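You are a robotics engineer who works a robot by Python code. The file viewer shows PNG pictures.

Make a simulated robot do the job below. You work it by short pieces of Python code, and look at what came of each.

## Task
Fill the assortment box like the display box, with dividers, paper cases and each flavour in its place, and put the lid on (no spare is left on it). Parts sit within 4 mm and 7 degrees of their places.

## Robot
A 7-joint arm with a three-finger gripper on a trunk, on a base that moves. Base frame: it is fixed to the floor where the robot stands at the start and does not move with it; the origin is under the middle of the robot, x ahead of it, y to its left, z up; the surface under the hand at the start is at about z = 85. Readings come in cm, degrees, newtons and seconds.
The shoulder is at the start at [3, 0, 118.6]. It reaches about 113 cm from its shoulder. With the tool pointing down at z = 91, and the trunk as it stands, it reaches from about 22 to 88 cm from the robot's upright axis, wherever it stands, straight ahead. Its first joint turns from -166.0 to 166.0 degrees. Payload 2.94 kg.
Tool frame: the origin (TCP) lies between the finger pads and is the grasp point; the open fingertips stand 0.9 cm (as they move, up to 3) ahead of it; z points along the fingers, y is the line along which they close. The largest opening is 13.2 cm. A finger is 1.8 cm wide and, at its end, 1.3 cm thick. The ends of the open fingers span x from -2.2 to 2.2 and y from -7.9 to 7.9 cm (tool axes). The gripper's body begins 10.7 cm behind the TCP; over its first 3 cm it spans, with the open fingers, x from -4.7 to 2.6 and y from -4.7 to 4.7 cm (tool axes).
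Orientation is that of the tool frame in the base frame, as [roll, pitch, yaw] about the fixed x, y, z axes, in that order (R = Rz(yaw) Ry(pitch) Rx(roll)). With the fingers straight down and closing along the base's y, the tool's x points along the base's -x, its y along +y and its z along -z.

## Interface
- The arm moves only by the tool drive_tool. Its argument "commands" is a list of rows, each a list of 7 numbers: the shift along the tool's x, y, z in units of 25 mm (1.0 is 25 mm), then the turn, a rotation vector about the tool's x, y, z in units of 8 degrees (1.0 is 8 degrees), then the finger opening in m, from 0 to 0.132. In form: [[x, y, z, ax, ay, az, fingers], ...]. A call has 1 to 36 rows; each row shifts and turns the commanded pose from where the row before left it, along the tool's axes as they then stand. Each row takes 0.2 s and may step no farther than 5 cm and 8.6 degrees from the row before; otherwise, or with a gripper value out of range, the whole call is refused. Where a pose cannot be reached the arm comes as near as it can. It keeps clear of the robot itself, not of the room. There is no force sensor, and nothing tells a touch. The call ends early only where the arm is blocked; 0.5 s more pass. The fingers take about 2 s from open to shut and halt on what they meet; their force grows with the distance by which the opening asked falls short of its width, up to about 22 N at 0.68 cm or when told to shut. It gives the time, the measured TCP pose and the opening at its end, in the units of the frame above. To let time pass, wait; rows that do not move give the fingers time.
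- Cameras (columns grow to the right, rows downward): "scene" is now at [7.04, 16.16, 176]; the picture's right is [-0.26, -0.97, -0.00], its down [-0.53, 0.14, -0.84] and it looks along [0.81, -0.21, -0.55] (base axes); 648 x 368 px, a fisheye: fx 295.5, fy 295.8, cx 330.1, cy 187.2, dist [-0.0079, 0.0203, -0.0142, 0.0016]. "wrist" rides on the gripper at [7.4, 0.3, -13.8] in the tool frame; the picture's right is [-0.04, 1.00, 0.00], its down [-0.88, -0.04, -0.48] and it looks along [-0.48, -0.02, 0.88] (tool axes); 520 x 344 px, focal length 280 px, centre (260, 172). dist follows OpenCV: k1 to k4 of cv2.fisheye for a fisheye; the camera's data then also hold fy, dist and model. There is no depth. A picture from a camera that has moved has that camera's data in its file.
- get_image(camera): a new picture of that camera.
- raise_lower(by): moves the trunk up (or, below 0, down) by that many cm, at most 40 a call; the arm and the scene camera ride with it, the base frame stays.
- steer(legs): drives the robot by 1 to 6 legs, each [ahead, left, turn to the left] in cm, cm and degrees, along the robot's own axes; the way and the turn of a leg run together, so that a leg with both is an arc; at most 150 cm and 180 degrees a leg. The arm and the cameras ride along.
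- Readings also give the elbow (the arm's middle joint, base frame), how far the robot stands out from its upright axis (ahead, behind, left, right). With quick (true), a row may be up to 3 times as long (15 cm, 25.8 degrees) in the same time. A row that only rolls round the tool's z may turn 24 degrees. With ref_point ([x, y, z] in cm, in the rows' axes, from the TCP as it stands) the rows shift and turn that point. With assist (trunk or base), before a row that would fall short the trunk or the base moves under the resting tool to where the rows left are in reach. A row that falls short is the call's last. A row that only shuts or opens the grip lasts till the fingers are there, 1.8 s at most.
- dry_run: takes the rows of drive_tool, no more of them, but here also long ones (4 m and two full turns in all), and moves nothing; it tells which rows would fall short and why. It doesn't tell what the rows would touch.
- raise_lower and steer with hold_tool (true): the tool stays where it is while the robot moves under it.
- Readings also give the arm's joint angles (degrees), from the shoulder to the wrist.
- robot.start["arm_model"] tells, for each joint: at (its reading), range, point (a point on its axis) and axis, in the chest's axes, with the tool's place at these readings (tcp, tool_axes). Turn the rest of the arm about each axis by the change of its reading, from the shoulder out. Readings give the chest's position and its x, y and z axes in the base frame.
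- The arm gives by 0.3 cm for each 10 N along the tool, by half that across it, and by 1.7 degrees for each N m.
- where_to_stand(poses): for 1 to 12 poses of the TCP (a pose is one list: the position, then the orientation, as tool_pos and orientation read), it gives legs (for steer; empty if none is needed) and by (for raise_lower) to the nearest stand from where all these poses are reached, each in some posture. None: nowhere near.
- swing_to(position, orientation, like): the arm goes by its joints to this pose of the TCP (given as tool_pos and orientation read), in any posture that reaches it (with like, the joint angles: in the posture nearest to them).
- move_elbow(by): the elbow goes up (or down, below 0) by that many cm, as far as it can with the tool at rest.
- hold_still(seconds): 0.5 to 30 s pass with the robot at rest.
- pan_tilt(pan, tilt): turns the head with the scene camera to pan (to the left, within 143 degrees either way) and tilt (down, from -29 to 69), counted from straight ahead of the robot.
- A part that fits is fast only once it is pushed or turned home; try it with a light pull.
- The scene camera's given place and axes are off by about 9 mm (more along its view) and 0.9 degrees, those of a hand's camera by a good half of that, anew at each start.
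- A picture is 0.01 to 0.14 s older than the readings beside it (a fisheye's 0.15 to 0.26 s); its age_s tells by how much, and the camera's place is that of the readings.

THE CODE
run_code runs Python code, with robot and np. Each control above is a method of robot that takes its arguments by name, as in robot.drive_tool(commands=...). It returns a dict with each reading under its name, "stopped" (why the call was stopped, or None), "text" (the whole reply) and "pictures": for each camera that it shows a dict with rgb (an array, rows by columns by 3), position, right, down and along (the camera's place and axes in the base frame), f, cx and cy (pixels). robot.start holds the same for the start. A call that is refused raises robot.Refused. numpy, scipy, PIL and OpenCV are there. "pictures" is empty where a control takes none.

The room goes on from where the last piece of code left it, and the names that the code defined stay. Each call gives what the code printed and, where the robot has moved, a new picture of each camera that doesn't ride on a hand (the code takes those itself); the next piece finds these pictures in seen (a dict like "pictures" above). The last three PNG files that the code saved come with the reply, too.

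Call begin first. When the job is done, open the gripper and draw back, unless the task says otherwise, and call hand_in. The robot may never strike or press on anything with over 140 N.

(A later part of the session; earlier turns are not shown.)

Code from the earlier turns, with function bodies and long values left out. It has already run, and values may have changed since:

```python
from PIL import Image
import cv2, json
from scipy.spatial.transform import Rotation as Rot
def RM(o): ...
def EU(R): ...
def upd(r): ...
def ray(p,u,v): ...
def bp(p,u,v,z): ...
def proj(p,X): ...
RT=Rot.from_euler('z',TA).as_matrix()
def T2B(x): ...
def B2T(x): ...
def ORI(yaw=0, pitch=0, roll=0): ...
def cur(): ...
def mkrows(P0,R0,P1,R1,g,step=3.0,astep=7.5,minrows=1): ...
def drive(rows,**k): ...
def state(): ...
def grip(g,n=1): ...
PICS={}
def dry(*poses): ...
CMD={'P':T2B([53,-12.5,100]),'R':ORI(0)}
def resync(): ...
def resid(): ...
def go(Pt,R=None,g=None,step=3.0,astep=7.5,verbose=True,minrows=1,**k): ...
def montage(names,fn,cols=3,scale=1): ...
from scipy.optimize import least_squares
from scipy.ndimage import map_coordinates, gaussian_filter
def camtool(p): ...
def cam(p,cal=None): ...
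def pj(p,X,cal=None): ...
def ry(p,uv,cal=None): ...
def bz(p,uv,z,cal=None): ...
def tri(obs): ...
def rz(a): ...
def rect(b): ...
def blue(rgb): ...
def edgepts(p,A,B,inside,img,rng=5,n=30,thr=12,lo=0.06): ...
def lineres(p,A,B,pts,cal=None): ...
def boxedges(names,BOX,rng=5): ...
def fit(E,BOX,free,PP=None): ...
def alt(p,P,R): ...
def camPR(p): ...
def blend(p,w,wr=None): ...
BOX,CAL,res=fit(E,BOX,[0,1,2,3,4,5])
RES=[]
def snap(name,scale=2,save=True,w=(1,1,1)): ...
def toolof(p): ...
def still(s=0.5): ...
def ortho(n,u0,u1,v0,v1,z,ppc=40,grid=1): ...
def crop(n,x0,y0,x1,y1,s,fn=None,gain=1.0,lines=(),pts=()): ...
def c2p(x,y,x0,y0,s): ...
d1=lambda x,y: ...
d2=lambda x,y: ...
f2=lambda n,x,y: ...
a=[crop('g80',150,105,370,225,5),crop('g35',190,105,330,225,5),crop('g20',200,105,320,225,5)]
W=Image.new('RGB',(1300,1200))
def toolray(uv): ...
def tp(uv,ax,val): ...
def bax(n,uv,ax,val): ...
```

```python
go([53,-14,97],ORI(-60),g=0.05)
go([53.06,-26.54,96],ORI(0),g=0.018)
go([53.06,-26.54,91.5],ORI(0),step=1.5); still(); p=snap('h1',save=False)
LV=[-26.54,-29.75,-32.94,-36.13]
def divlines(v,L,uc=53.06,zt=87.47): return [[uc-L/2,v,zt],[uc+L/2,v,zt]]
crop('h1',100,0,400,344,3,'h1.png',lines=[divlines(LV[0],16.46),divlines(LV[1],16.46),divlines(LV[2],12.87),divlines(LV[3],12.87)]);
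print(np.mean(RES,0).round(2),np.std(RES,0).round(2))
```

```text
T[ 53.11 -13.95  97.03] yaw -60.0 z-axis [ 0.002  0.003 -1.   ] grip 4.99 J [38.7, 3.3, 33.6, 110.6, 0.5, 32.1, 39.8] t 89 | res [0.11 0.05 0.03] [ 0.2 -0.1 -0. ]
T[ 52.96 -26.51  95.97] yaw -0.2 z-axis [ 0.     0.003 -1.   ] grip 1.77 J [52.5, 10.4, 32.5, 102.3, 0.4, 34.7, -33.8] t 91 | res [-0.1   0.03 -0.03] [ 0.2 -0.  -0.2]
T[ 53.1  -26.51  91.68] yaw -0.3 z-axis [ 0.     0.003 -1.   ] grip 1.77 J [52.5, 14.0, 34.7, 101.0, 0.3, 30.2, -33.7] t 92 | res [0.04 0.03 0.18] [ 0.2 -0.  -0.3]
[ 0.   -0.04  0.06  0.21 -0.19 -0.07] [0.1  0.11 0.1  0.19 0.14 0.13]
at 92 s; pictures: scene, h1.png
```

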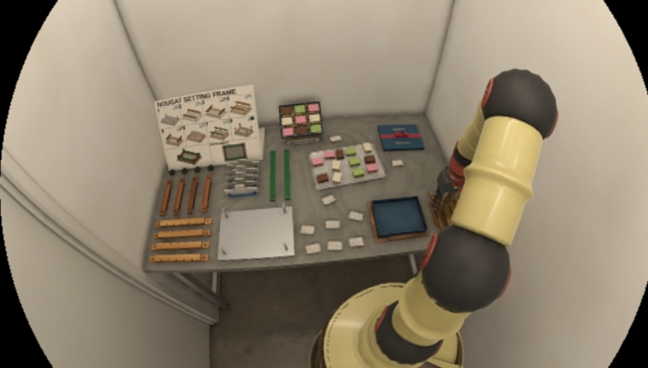

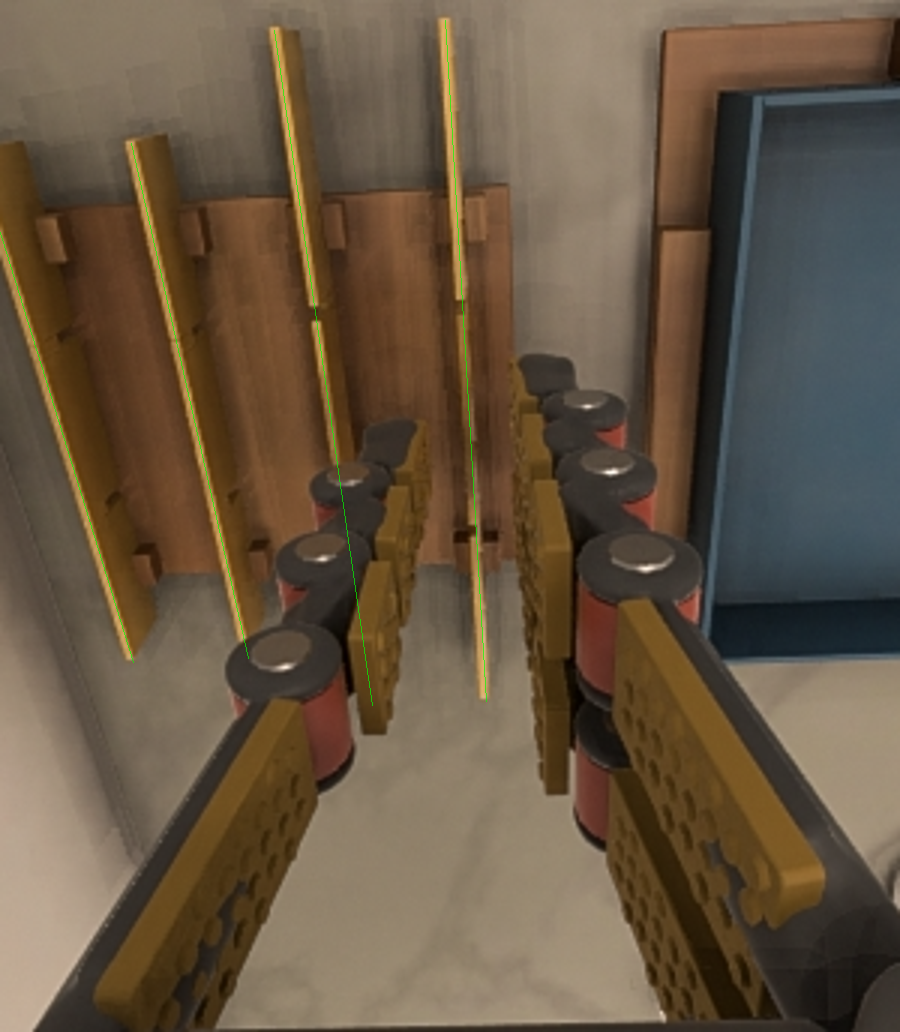

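```python
CMD['R']=Rot.from_rotvec(T2B(np.radians([0.18,-0.16,-0.05]))).as_matrix()@CMD['R']; CMD['P']=CMD['P']+T2B([0,-0.02,0.05]); RES=[]
go([52.7,-26.54,91.5],ORI(0))
go([52.7,-26.54,89.0],ORI(0),step=1.0); still(); snap('h2',save=False)
grip(0.0); still(); snap('h3',save=False)
L=[divlines(LV[0],16.46),divlines(LV[1],16.46)]
Image.fromarray(np.hstack([np.array(crop(n,160,0,340,300,4,lines=L)) for n in ('h2','h3')])).save('m.png')
```

```text
T[ 52.67 -26.5   91.62] yaw 0.3 z-axis [ 0.002  0.003 -1.   ] grip 1.77 J [52.8, 13.7, 35.0, 101.5, 0.3, 29.8, -34.5] t 93 | res [-0.03  0.04  0.12] [ 0.2 -0.1  0.3]
T[ 52.81 -26.48  88.98] yaw 0.2 z-axis [-0.     0.005 -1.   ] grip 1.77 J [52.7, 16.2, 36.2, 100.2, 0.3, 27.4, -34.4] t 94 | res [ 0.11  0.06 -0.02] [0.3 0.  0.2]
T[ 52.72 -26.68  89.1 ] yaw 0.2 z-axis [-0.     0.005 -1.   ] grip 0.16 J [52.7, 16.2, 36.2, 100.3, 0.3, 27.4, -34.4] t 95
at 96 s; pictures: scene, m.png
```

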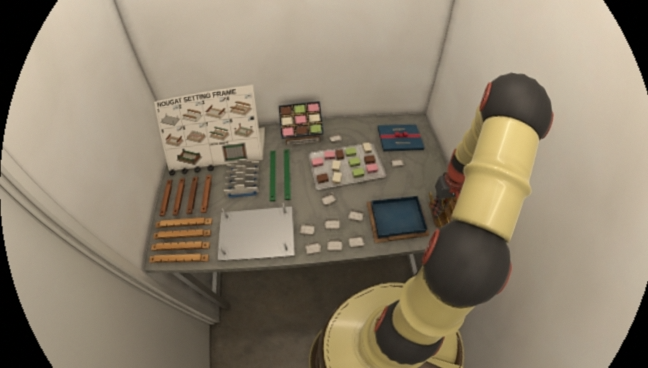

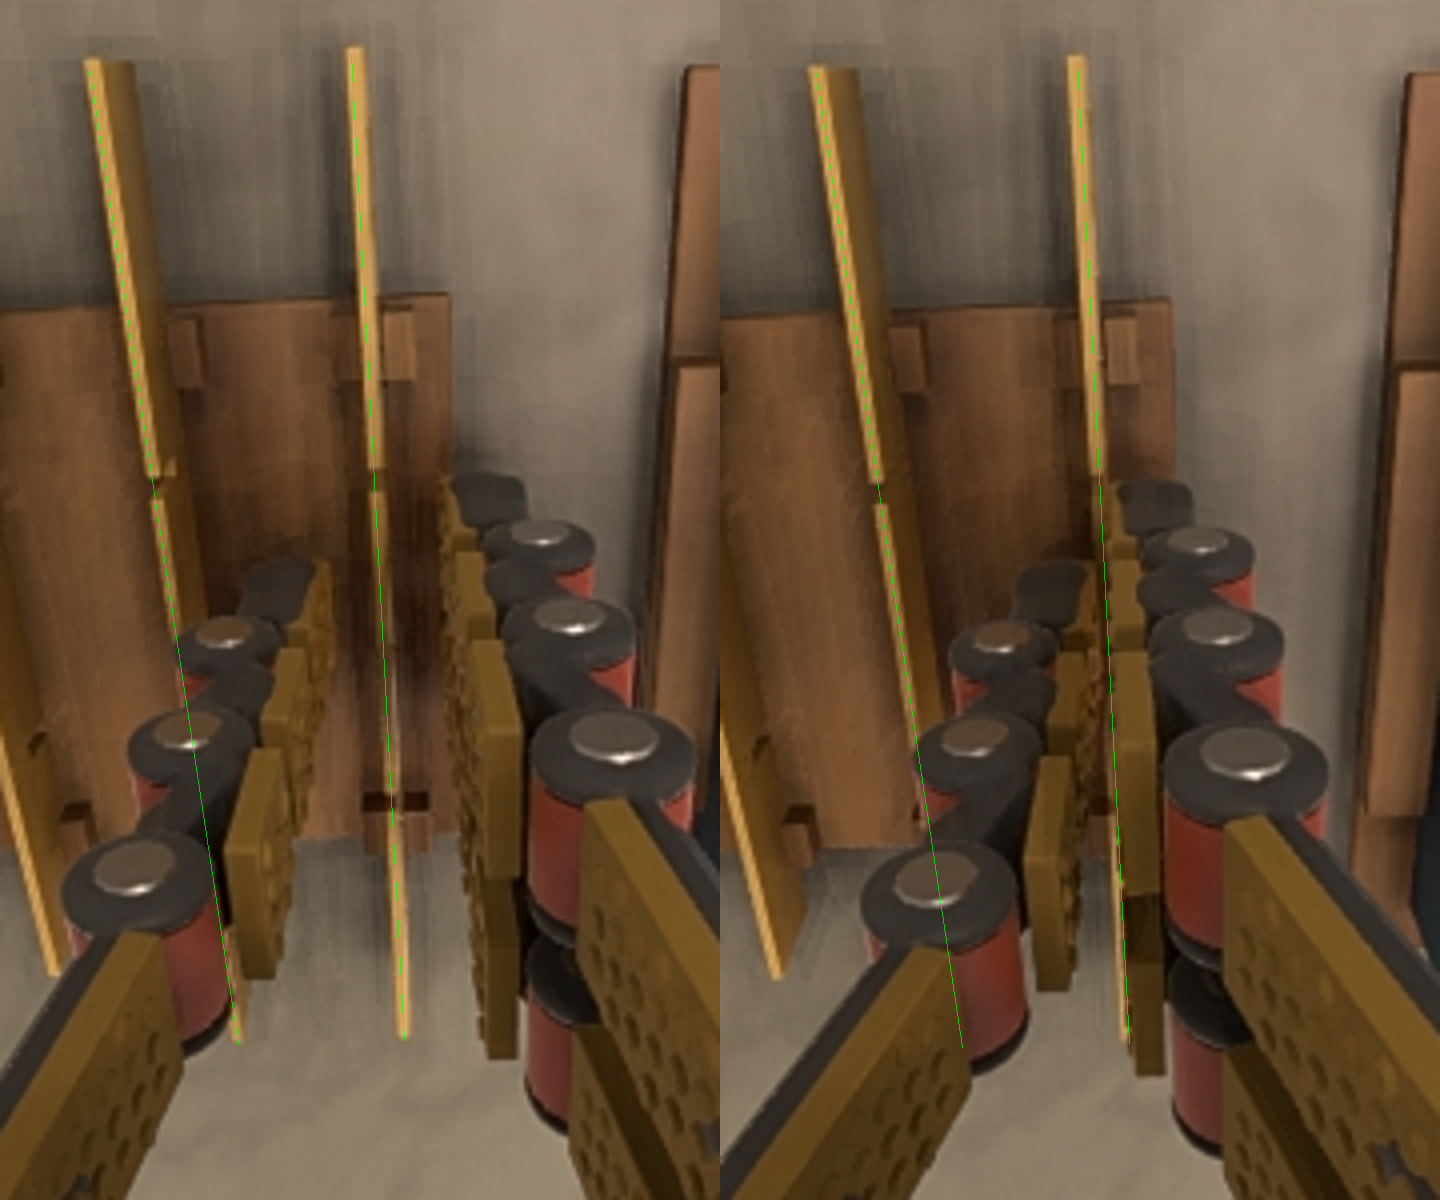

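```python
go([52.7,-26.54,93.5],ORI(0),step=1.0); still(); snap('h4',save=False)
go([52,-18,95],ORI(-45),step=2)
go([50.87,-12.07,95],ORI(-90),step=2)
go([50.87,-12.07,92.4],ORI(-90),step=1); still(); snap('i1')
Image.fromarray(np.hstack([np.array(crop(n,190,0,330,300,4,gain=1.3)) for n in ('h4','i1')])).save('m.png')
```

```text
T[ 52.69 -26.66  93.63] yaw 0.2 z-axis [-0.     0.005 -1.   ] grip 0.16 J [52.6, 12.3, 33.9, 101.7, 0.3, 32.1, -34.3] t 97 | res [-0.01 -0.12  0.13] [0.3 0.  0.2]
T[ 52.13 -18.    95.06] yaw -44.9 z-axis [-0.002 -0.002 -1.   ] grip 0.16 J [43.8, 5.6, 35.1, 108.8, -0.1, 30.6, 20.0] t 100 | res [0.13 0.   0.06] [-0.1  0.1  0.1]
T[ 50.9  -12.09  95.03] yaw -89.8 z-axis [-0.005 -0.002 -1.   ] grip 0.16 J [37.1, 1.8, 36.4, 113.5, -0.2, 28.4, 71.6] t 101 | res [ 0.03 -0.02  0.03] [-0.1  0.3  0.2]
T[ 50.85 -12.04  92.32] yaw -89.7 z-axis [ 0.002  0.    -1.   ] grip 0.16 J [37.2, 4.1, 38.3, 112.7, 0.2, 24.7, 71.1] t 102 | res [-0.02  0.03 -0.08] [ 0.  -0.1  0.3]
at 103 s; pictures: scene, i1.png, m.png
```

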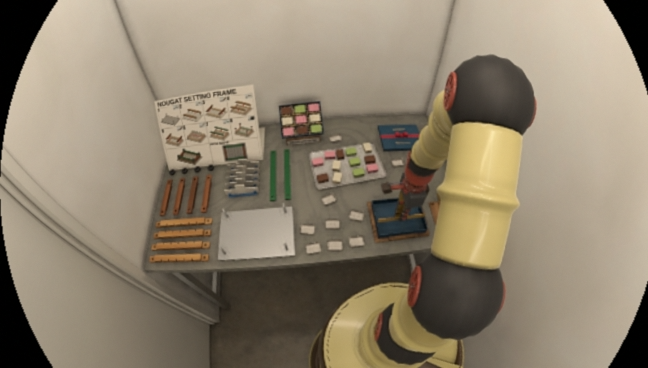

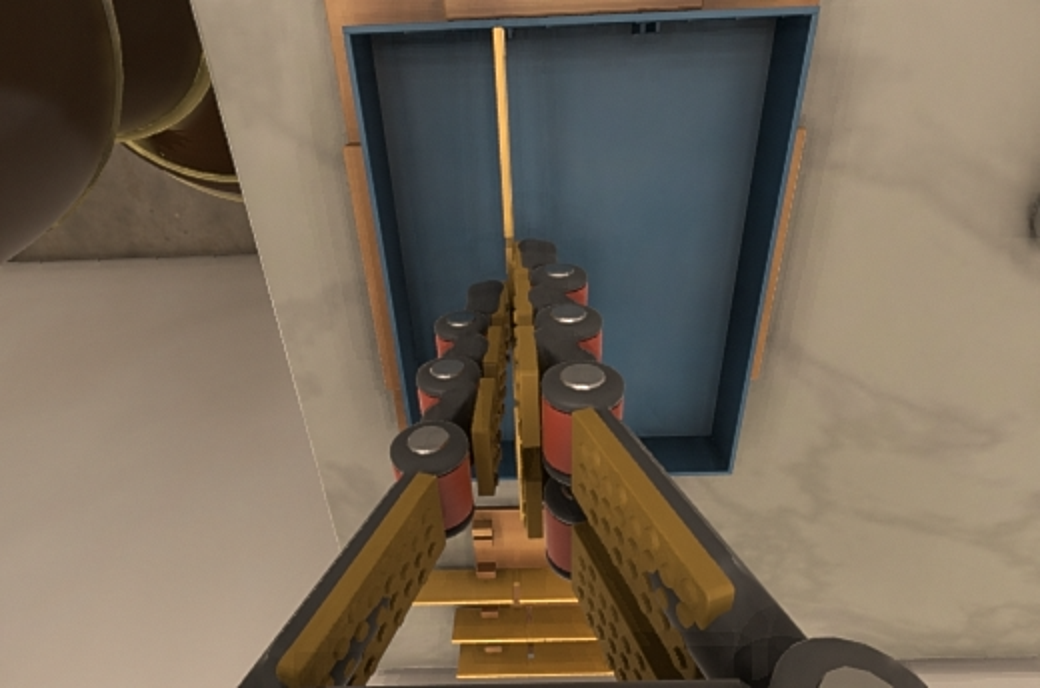

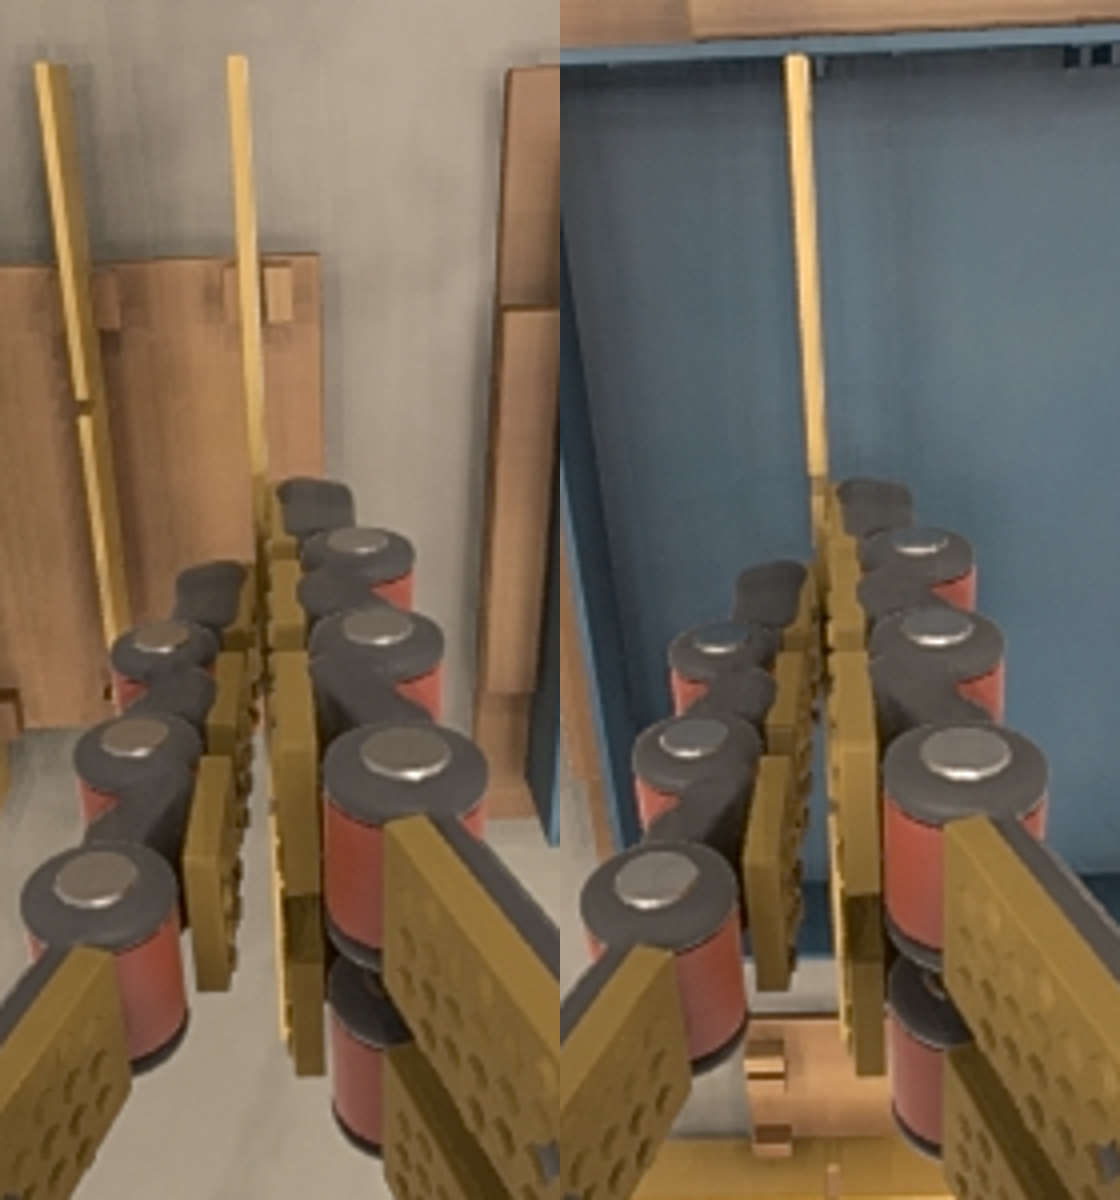

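```python
def fmask(g):
    m=np.zeros((344,520),np.uint8)
    w=g*9
    poly=[(252-w,114),(286+w,114),(318+w*1.5,185),(318+w*1.5,200),(420+w*2,312),(480,330),(480,344),(100-w*2,344),(190-w*1.5,230),(190-w*1.5,205),(210-w,152),(228-w,134),(252-w,134)]
    cv2.fillPoly(m,[np.array(poly,np.int32)],1)
    return m
def adj(p,x):
    P,R=camPR(p)
    return alt(p,P+T2B(x[:3]),Rot.from_rotvec(T2B(np.radians(x[3:6]))).as_matrix()@R)
def locate(n,sp=0.07,sr=0.08,extra=None,verbose=True,thr=10):
    p=PICS[n]; img=gaussian_filter(blue(p['rgb']),0.5); c=rect(BOX); m=fmask(p['grip'])
    if extra is not None: m=m|extra
    q=p;x=np.zeros(6)
    for rng in (4,2.5):
        E=[]; C=cam(q)[0]
        for i in range(4):
            A,B=c[i],c[(i+1)%4]; mm=(A+B)/2-BOX[:3]; mm/=np.linalg.norm(mm)
            if (C-A)@mm>-0.1: continue
            pts=edgepts(q,A,B,BOX[:3],img,rng,n=40,thr=thr,lo=0.04)
            pts=np.array([a for a in pts if not m[int(a[1]),int(a[0])]]).reshape(-1,2)
            if len(pts)>3: E.append((i,pts))
        def f(x):
            q=adj(p,x)
            return np.concatenate([lineres(q,c[i],c[(i+1)%4],pts)/0.4 for i,pts in E]+[x[:3]/sp,x[3:]/sr])
        s=least_squares(f,x,loss='soft_l1',f_scale=1.5); x=s.x; q=adj(p,x)
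    PICS[n+'L']=q
    if verbose: print('locate',n,x.round(2),[(i,len(pts),np.median(lineres(q,c[i],c[(i+1)%4],pts)).round(2)) for i,pts in E])
    return q
def t2w(p,X):
    P,R=toolof(p); return P+np.atleast_2d(X)@R.T
q=locate('i1')
dn=tp(c2p(796-560,56,190,0,4),2,1.55); df=tp(c2p(287,1040,190,0,4),2,1.55); dm=tp(c2p(818-560,470,190,0,4),2,1.55)
print(dn,dm,df,np.linalg.norm(dn-df))
print(t2w(q,[dn,df]).round(2), t2w(q,[dn+[0,0,2.1],df+[0,0,2.1]]).round(2))
crop('i1',230,0,340,30,12,'m.png',gain=1.8)
print(rect(BOX).round(2))
```

```text
locate i1 [-0.02 -0.01 -0.04 -0.02  0.01  0.04] [(0, 26, np.float64(-0.01)), (1, 16, np.float64(0.01)), (2, 40, np.float64(0.01))]
[7.9  0.04 1.55] [2.73 0.02 1.55] [-8.5  -0.03  1.55] 16.4001493895635
[[ 50.88  -4.17  90.77]
 [ 50.89 -20.57  90.77]] [[ 50.89  -4.17  88.67]
 [ 50.9  -20.57  88.67]]
[[ 46.28 -20.95  88.11]
 [ 46.33  -3.88  88.11]
 [ 59.78  -3.92  88.11]
 [ 59.74 -20.98  88.11]]
at 103 s; pictures: m.png
```

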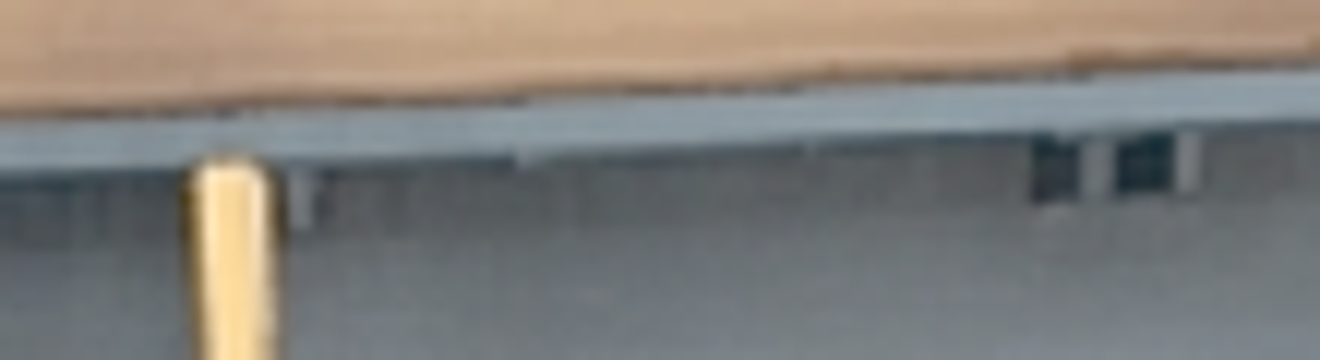

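```python
for x,y in [(301,200),(1098,170),(1187,165)]: print('i1 ribs',bz(PICS['i1L'],c2p(x,y,230,0,12),87.0).round(3))
print('rim in/out',bz(PICS['i1L'],[c2p(700,155,230,0,12),c2p(700,93,230,0,12)],88.11).round(3))
for n in ('d1','e1','e2','e3','d3','c9','c4'):
    PICS[n].setdefault('grip',13.2); locate(n)
for q in [(182,265),(272,263),(1060,223),(1150,220)]: print('d1 ribs',bz(PICS['d1L'],c2p(*q,235,25,14),87.0).round(3))
ims=[ortho('e1L',49.5,56.5,-5.5,-3.5,87.0,100,0.5).transpose(Image.ROTATE_90),ortho('e1L',49.5,56.5,-21.3,-19.3,87.0,100,0.5).transpose(Image.ROTATE_90),ortho('e2L',49.5,56.5,-21.3,-19.3,87.0,100,0.5).transpose(Image.ROTATE_90),ortho('c9L',49.5,56.5,-5.5,-3.5,87.0,100,0.5).transpose(Image.ROTATE_90)]
a=np.vstack([np.array(i) for i in ims]); a=np.clip(a.astype(float)*2.2,0,255).astype(np.uint8)
Image.fromarray(a).resize((1400,1600)).save('m.png')
```

```text
i1 ribs [[51.091 -4.259 87.   ]]
i1 ribs [[55.094 -4.289 87.   ]]
i1 ribs [[55.538 -4.285 87.   ]]
rim in/out [[53.007 -4.16  88.11 ]
 [53.005 -3.907 88.11 ]]
locate d1 [-0.1  -0.03 -0.02 -0.01  0.01 -0.04] [(0, 6, np.float64(0.0)), (2, 5, np.float64(-0.02)), (3, 40, np.float64(-0.0))]
locate e1 [-0.01  0.    0.01  0.01  0.    0.  ] [(0, 21, np.float64(0.01)), (2, 17, np.float64(0.01))]
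locate e2 [-0.05  0.    0.04 -0.    0.01  0.  ] [(0, 20, np.float64(-0.01)), (2, 16, np.float64(-0.01))]
locate e3 [ 0.   -0.    0.07  0.    0.   -0.  ] [(0, 6, np.float64(0.04)), (2, 4, np.float64(0.08))]
locate d3 [-0.06  0.   -0.07 -0.    0.01 -0.  ] [(0, 16, np.float64(0.01)), (2, 16, np.float64(0.0))]
locate c9 [-0.02  0.   -0.03  0.01  0.01  0.01] [(0, 20, np.float64(0.01)), (2, 20, np.float64(-0.0))]
locate c4 [-0.02  0.    0.01  0.    0.    0.03] [(0, 21, np.float64(-0.02)), (2, 21, np.float64(0.03))]
d1 ribs [[ 50.573 -20.635  87.   ]]
d1 ribs [[ 51.033 -20.648  87.   ]]
d1 ribs [[ 55.046 -20.648  87.   ]]
d1 ribs [[ 55.502 -20.655  87.   ]]
at 103 s; pictures: m.png
```

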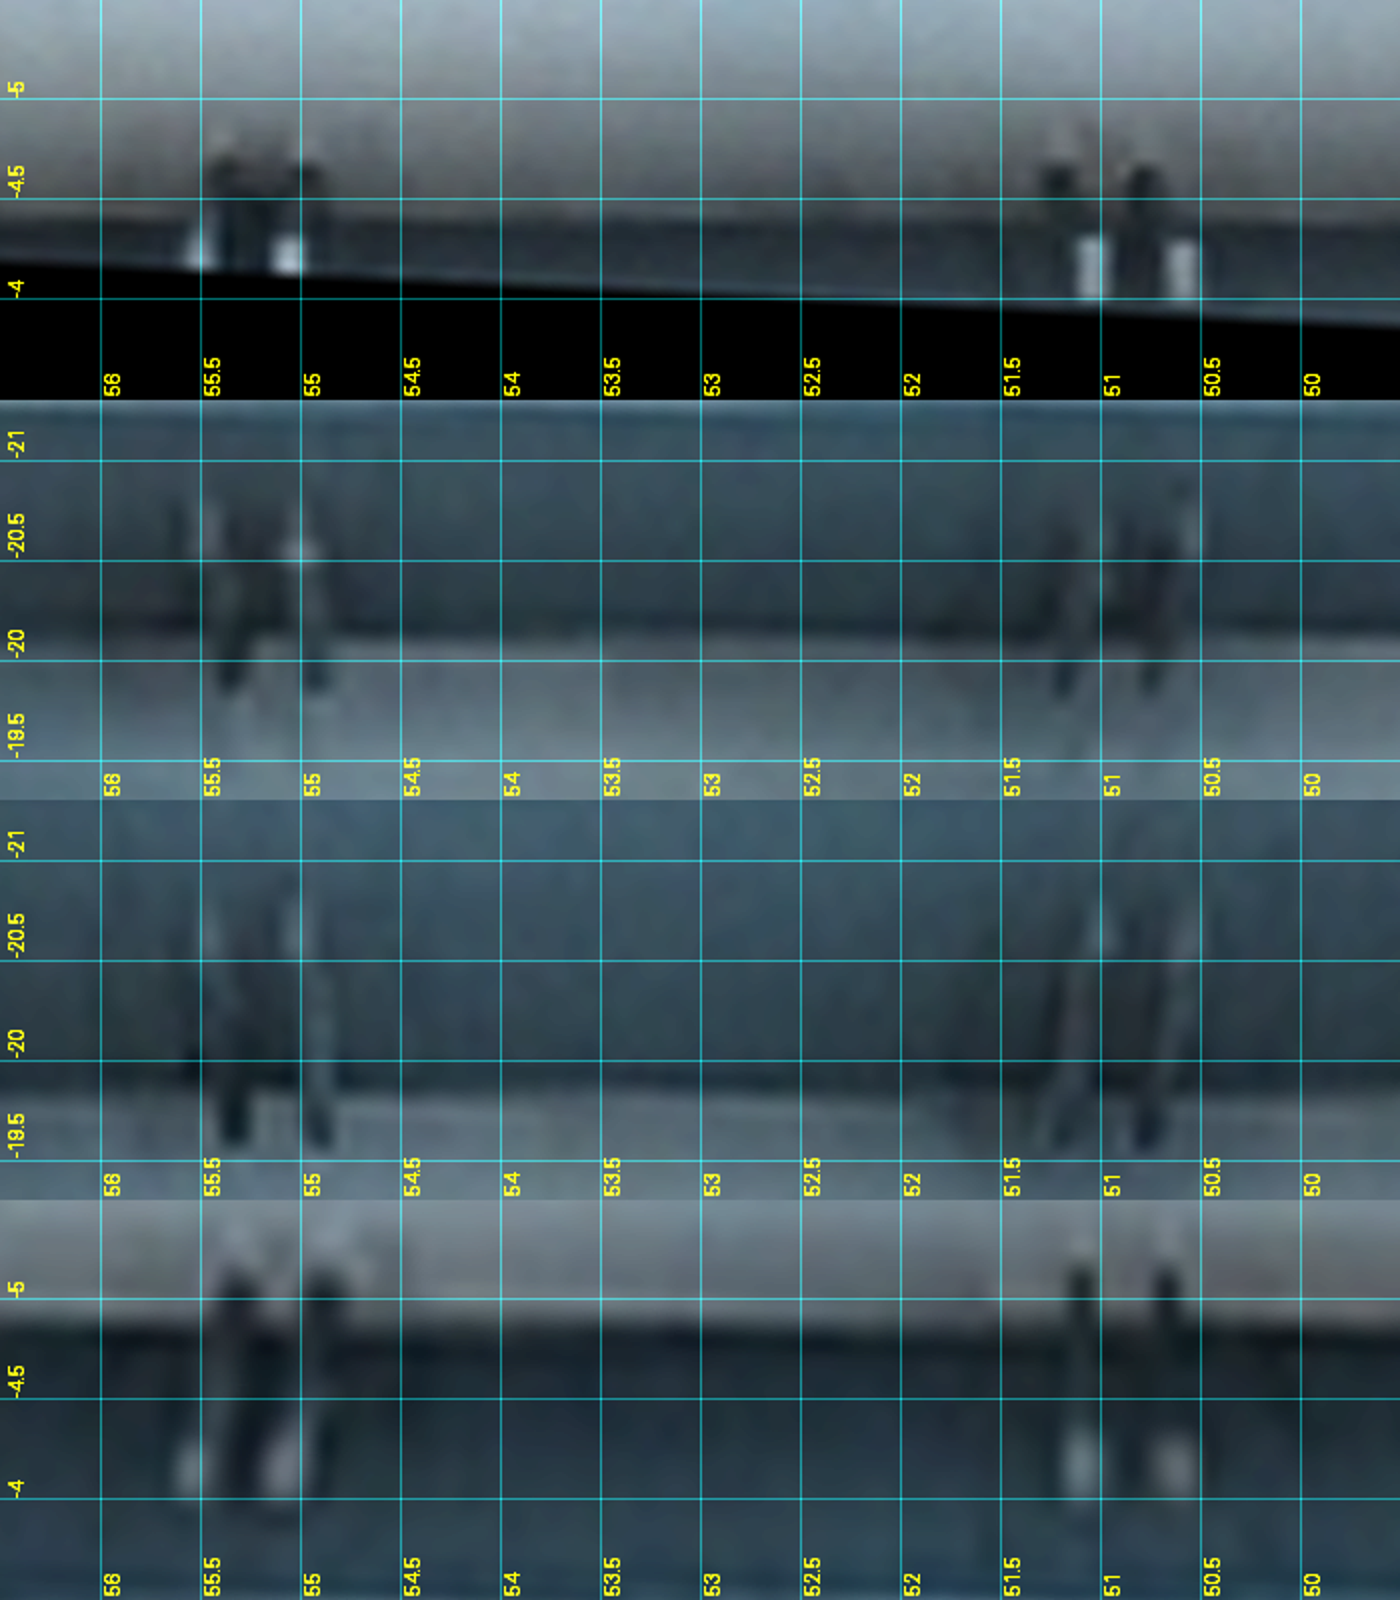

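```python
def nudge(dp=(0,0,0),dr=(0,0,0),about=None,step=1.0,verbose=False,**k):
    P=B2T(CMD['P']); Q=Rot.from_rotvec(np.radians(dr)).as_matrix()
    if about is not None: P=np.array(about)+Q@(P-about)
    return go(P+dp,RT@Q@RT.T@CMD['R'],step=step,verbose=verbose,**k)
def rep(a,b,ta,tb,name,extra=None):
    still(); snap(name,save=False); q=locate(name,extra=extra)
    A,B=t2w(q,[a,b]); 
    print('  ends',A.round(2),B.round(2),'err',(A-ta)[:2].round(2),(B-tb)[:2].round(2),'tool z axis',toolof(q)[1][:,2].round(3))
    return A,B
def servo(a,b,ta,tb,name,n=3,tol=0.03,gain=0.8,extra=None):
    for i in range(n+1):
        A,B=rep(a,b,ta,tb,name,extra)
        e=max(np.abs((A-ta)[:2]).max(),np.abs((B-tb)[:2]).max())
        if e<tol or i==n: break
        d=((ta+tb)-(A+B))/2; d[2]=0
        an=np.degrees(np.arctan2(np.cross((B-A),(tb-ta))[2],(B-A)[:2]@(tb-ta)[:2]))
        nudge(d*gain,(0,0,an*gain),about=(A+B)/2)
    return A,B
a=dn+[0,0,2.1]; b=df+[0,0,2.1]
ta=np.array([50.85,-4.24,87]); tb=np.array([50.79,-20.64,87])
nudge((-0.06,-0.06,-0.3),(0,0,-0.25))
servo(a,b,ta,tb,'i2');
crop('i2',220,0,300,30,12,'m.png',gain=1.8);
```

```text
locate i2 [-0.01 -0.02 -0.02 -0.    0.    0.03] [(0, 26, np.float64(-0.01)), (1, 8, np.float64(0.0)), (2, 40, np.float64(-0.0))]
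  ends [50.87 -4.27 88.39] [ 50.75 -20.67  88.38] err [ 0.02 -0.03] [-0.04 -0.03] tool z axis [-0.  0. -1.]
locate i2 [-0.07 -0.01 -0.09  0.    0.01 -0.  ] [(0, 26, np.float64(-0.01)), (1, 11, np.float64(0.01)), (2, 40, np.float64(-0.01))]
  ends [50.9  -4.22 88.33] [ 50.78 -20.62  88.33] err [0.05 0.02] [-0.01  0.02] tool z axis [-0. -0. -1.]
locate i2 [-0.01 -0.03 -0.03 -0.02  0.    0.09] [(0, 26, np.float64(0.0)), (1, 5, np.float64(-0.01)), (2, 40, np.float64(-0.0))]
  ends [50.8  -4.29 88.42] [ 50.81 -20.69  88.4 ] err [-0.05 -0.05] [ 0.02 -0.05] tool z axis [-0.001  0.001 -1.   ]
locate i2 [-0.05 -0.04  0.   -0.03  0.01  0.03] [(0, 25, np.float64(0.01)), (1, 16, np.float64(0.04)), (2, 40, np.float64(0.0))]
  ends [50.83 -4.16 88.5 ] [ 50.72 -20.56  88.47] err [-0.02  0.08] [-0.07  0.08] tool z axis [-0.004  0.002 -1.   ]
at 107 s; pictures: scene, m.png
```

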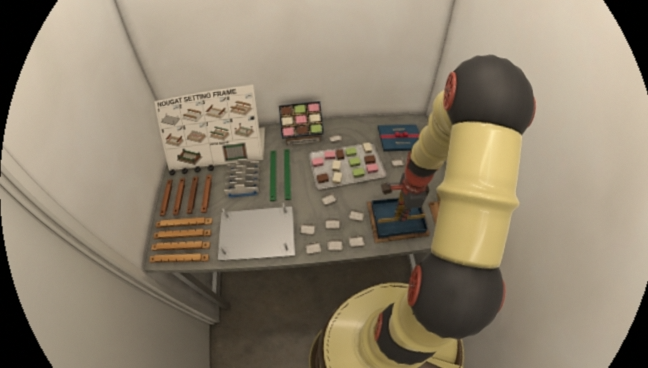

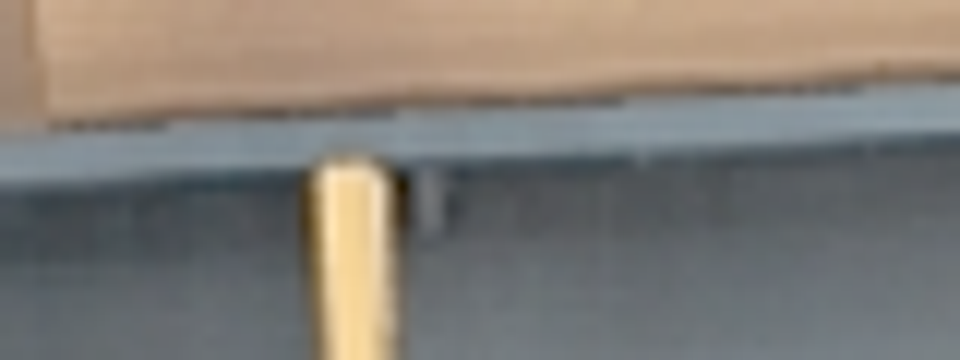

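```python
def held(n):
    return np.hstack([np.array(crop(n,235,0,275,30,10,gain=1.5)),np.array(crop(n,242,240,282,270,10,gain=1.5))])
def showheld(ns): Image.fromarray(np.vstack([held(n) for n in ns])).save('m.png')
nudge((0.02,-0.05,-0.2)); rep(a,b,ta,tb,'i3')
nudge((0,0,-0.6),step=0.3); rep(a,b,ta,tb,'i4')
showheld(['i2','i3','i4'])
```

```text
locate i3 [-0.01  0.02 -0.04 -0.02  0.01  0.02] [(0, 25, np.float64(-0.0)), (1, 12, np.float64(0.06)), (2, 40, np.float64(-0.0))]
  ends [50.86 -4.22 88.27] [ 50.75 -20.62  88.25] err [0.01 0.02] [-0.04  0.02] tool z axis [-0.004  0.002 -1.   ]
locate i4 [-0.06  0.   -0.03  0.01  0.01 -0.06] [(0, 26, np.float64(0.0)), (1, 10, np.float64(0.08)), (2, 40, np.float64(0.0))]
  ends [50.95 -4.23 87.61] [ 50.82 -20.63  87.59] err [0.1  0.01] [0.03 0.01] tool z axis [-0.003  0.001 -1.   ]
at 110 s; pictures: scene, m.png
```

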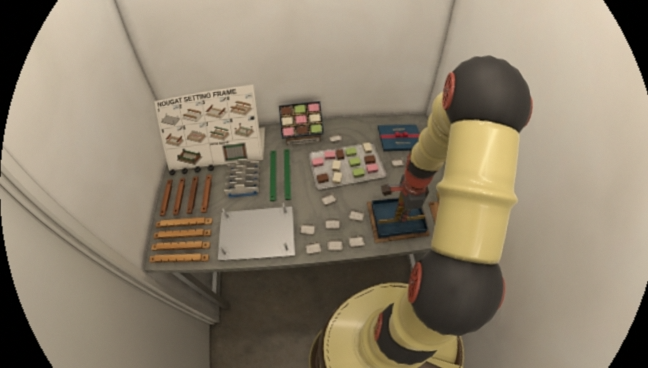

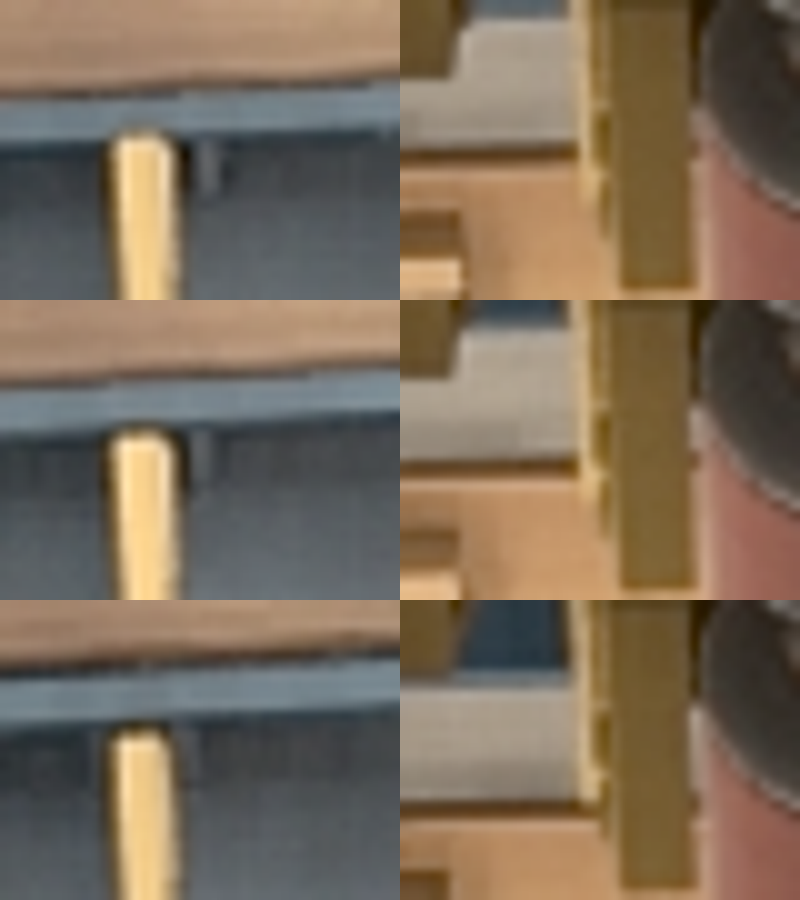

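```python
nudge((-0.07,0,-0.45),(0,0,0.1),step=0.3); rep(a,b,ta,tb,'i5')
showheld(['i4','i5'])
```

```text
locate i5 [ 0.    0.03 -0.05 -0.01  0.    0.06] [(0, 25, np.float64(-0.0)), (1, 9, np.float64(0.02)), (2, 40, np.float64(0.01))]
  ends [50.85 -4.22 87.12] [ 50.75 -20.62  87.11] err [-0.    0.02] [-0.04  0.02] tool z axis [-0.003  0.001 -1.   ]
at 111 s; pictures: scene, m.png
```

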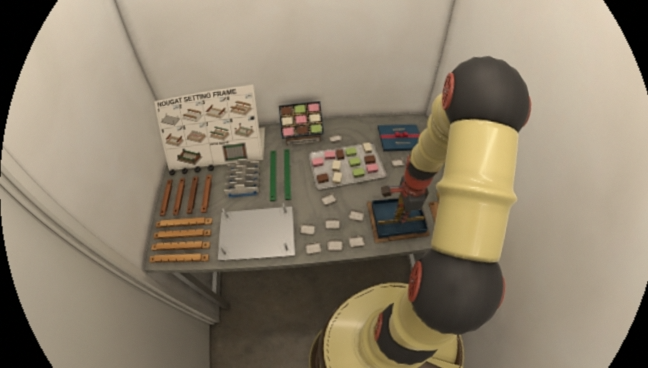

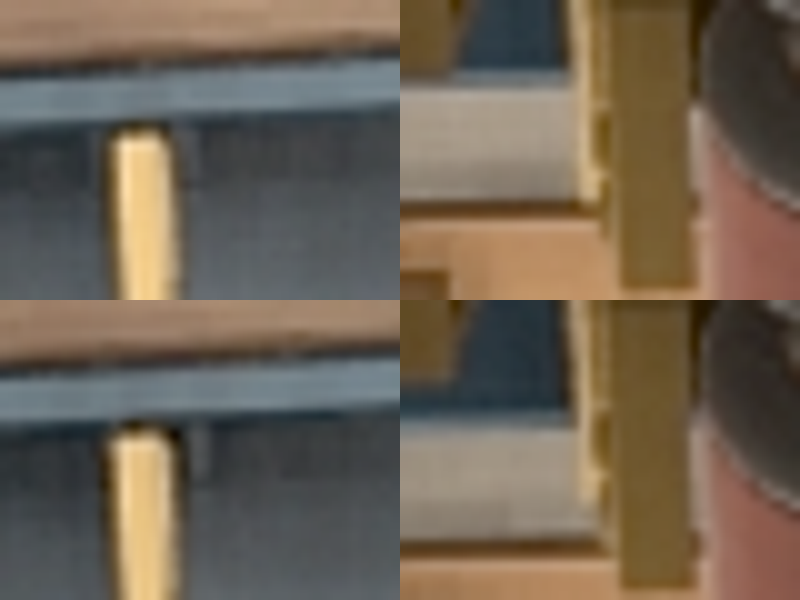

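```python
nudge((0,0,-0.55),(0,0,0.05),step=0.2); rep(a,b,ta,tb,'i6')
showheld(['i5','i6']); print(state(),resid())
```

```text
locate i6 [ 0.03  0.05 -0.06 -0.01  0.    0.03] [(0, 26, np.float64(0.0)), (1, 8, np.float64(0.02)), (2, 40, np.float64(0.0))]
  ends [50.93 -4.22 86.54] [ 50.83 -20.62  86.52] err [0.08 0.02] [0.04 0.02] tool z axis [-0.003  0.001 -1.   ]
T[ 50.94 -12.08  90.14] yaw -90.1 z-axis [-0.003  0.002 -1.   ] grip 0.16 J [37.4, 6.3, 39.6, 111.5, 0.2, 22.5, 71.4] t 112 (array([ 0.17971487,  0.04988502, -0.16      ]), array([ 0.10010367,  0.19994809, -0.140373  ]))
at 113 s; pictures: scene, m.png
```

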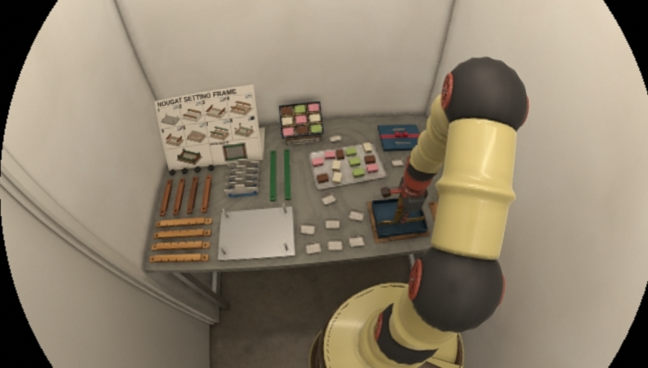

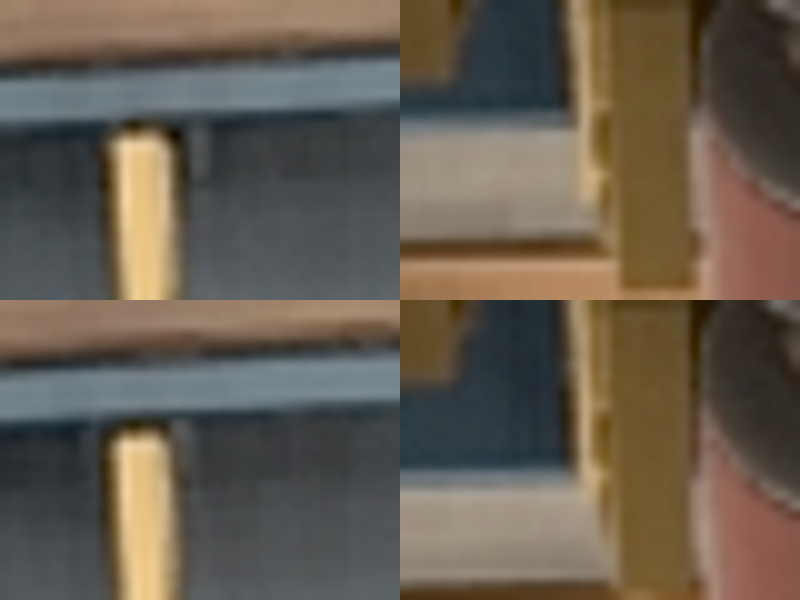

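```python
nudge((-0.1,0,-0.85),step=0.3); rep(a,b,ta,tb,'i7')
grip(0.012)
nudge((0,0,3),step=1)
go([53,-13.5,96],ORI(-90,8),g=0.08); still(); snap('i8',save=False); locate('i8')
crop('i8',130,0,390,260,5,'m2.png',gain=1.4)
showheld(['i6','i7'])
```

```text
locate i7 [ 0.12 -0.   -0.07 -0.   -0.    0.02] [(0, 26, np.float64(-0.0)), (2, 40, np.float64(-0.0))]
  ends [50.89 -4.33 85.74] [ 50.78 -20.73  85.73] err [ 0.04 -0.09] [-0.01 -0.09] tool z axis [-0.001  0.001 -1.   ]
T[ 50.79 -12.23  89.38] yaw -89.7 z-axis [-0.003  0.002 -1.   ] grip 1.21 J [37.5, 7.2, 40.2, 111.1, 0.2, 21.6, 70.8] t 115
T[ 52.97 -13.64  95.83] yaw -89.9 z-axis [-0.     0.143 -0.99 ] grip 8.02 J [42.7, 5.3, 34.8, 108.3, 13.0, 35.5, 55.2] t 117 | res [-0.03 -0.14 -0.17] [0.2 0.  0.1]
locate i8 [ 0.14  0.06  0.02  0.02 -0.02  0.  ] [(0, 21, np.float64(-0.0)), (1, 19, np.float64(0.0)), (2, 18, np.float64(-0.0))]
at 118 s; pictures: scene, m2.png, m.png
```

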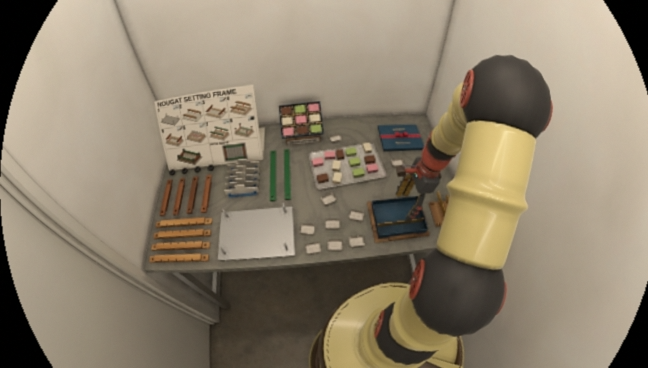

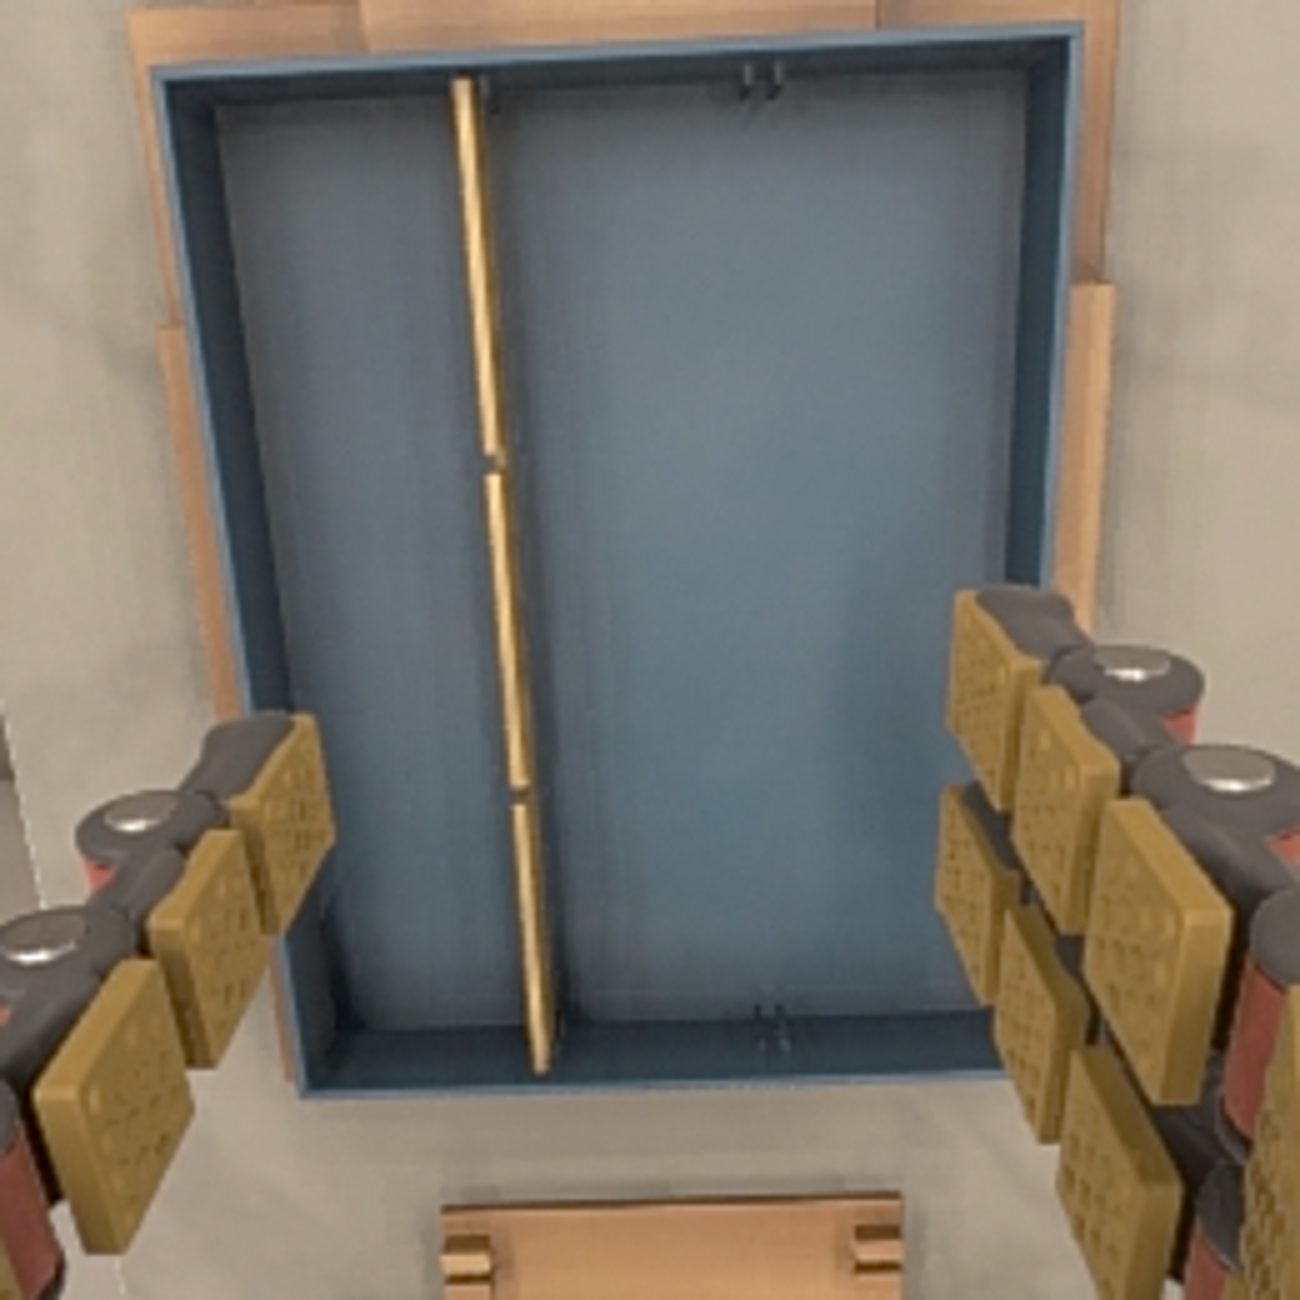

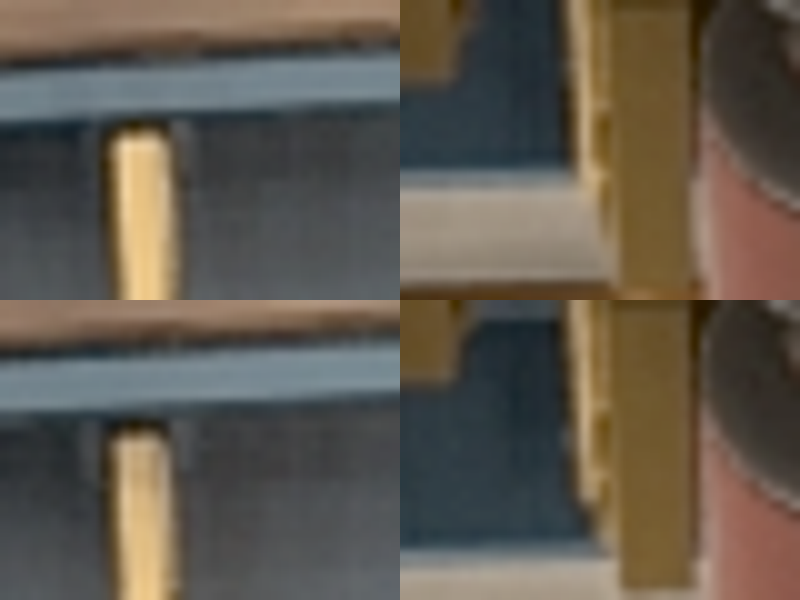

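```python
print(bz(PICS['i8L'],[c2p(462,80,130,0,5),c2p(492,463,130,0,5),c2p(519,795,130,0,5),c2p(540,1070,130,0,5)],87.77).round(2))
go([52.7,-22,97],ORI(-45),g=0.018)
go([52.7,-29.75,96],ORI(0))
go([52.7,-29.75,91.5],ORI(0),step=1.5); still(); snap('h5',save=False)
crop('h5',100,0,400,344,3,'h5.png',lines=[divlines(LV[1],16.46),divlines(LV[2],12.87),divlines(LV[3],12.87)]);
```

```text
[[ 50.82  -4.23  87.77]
 [ 50.81  -9.65  87.77]
 [ 50.82 -15.23  87.77]
 [ 50.81 -20.65  87.77]]
T[ 52.78 -22.06  96.82] yaw -44.8 z-axis [-0.002 -0.005 -1.   ] grip 1.77 J [47.9, 5.8, 34.5, 105.1, -0.2, 34.4, 15.9] t 120 | res [ 0.08 -0.06 -0.18] [-0.3  0.1  0.2]
T[ 52.8  -29.74  95.97] yaw 0.1 z-axis [ 0.005  0.003 -1.   ] grip 1.77 J [55.7, 11.4, 33.4, 98.9, 0.6, 36.0, -37.5] t 121 | res [ 0.1   0.01 -0.03] [ 0.2 -0.3  0.1]
T[ 52.71 -29.89  91.47] yaw 0.0 z-axis [ 0.005  0.002 -1.   ] grip 1.77 J [55.7, 14.9, 35.8, 97.7, 0.5, 31.3, -37.4] t 122 | res [ 0.01 -0.14 -0.03] [ 0.1 -0.3  0. ]
at 123 s; pictures: scene, h5.png
```

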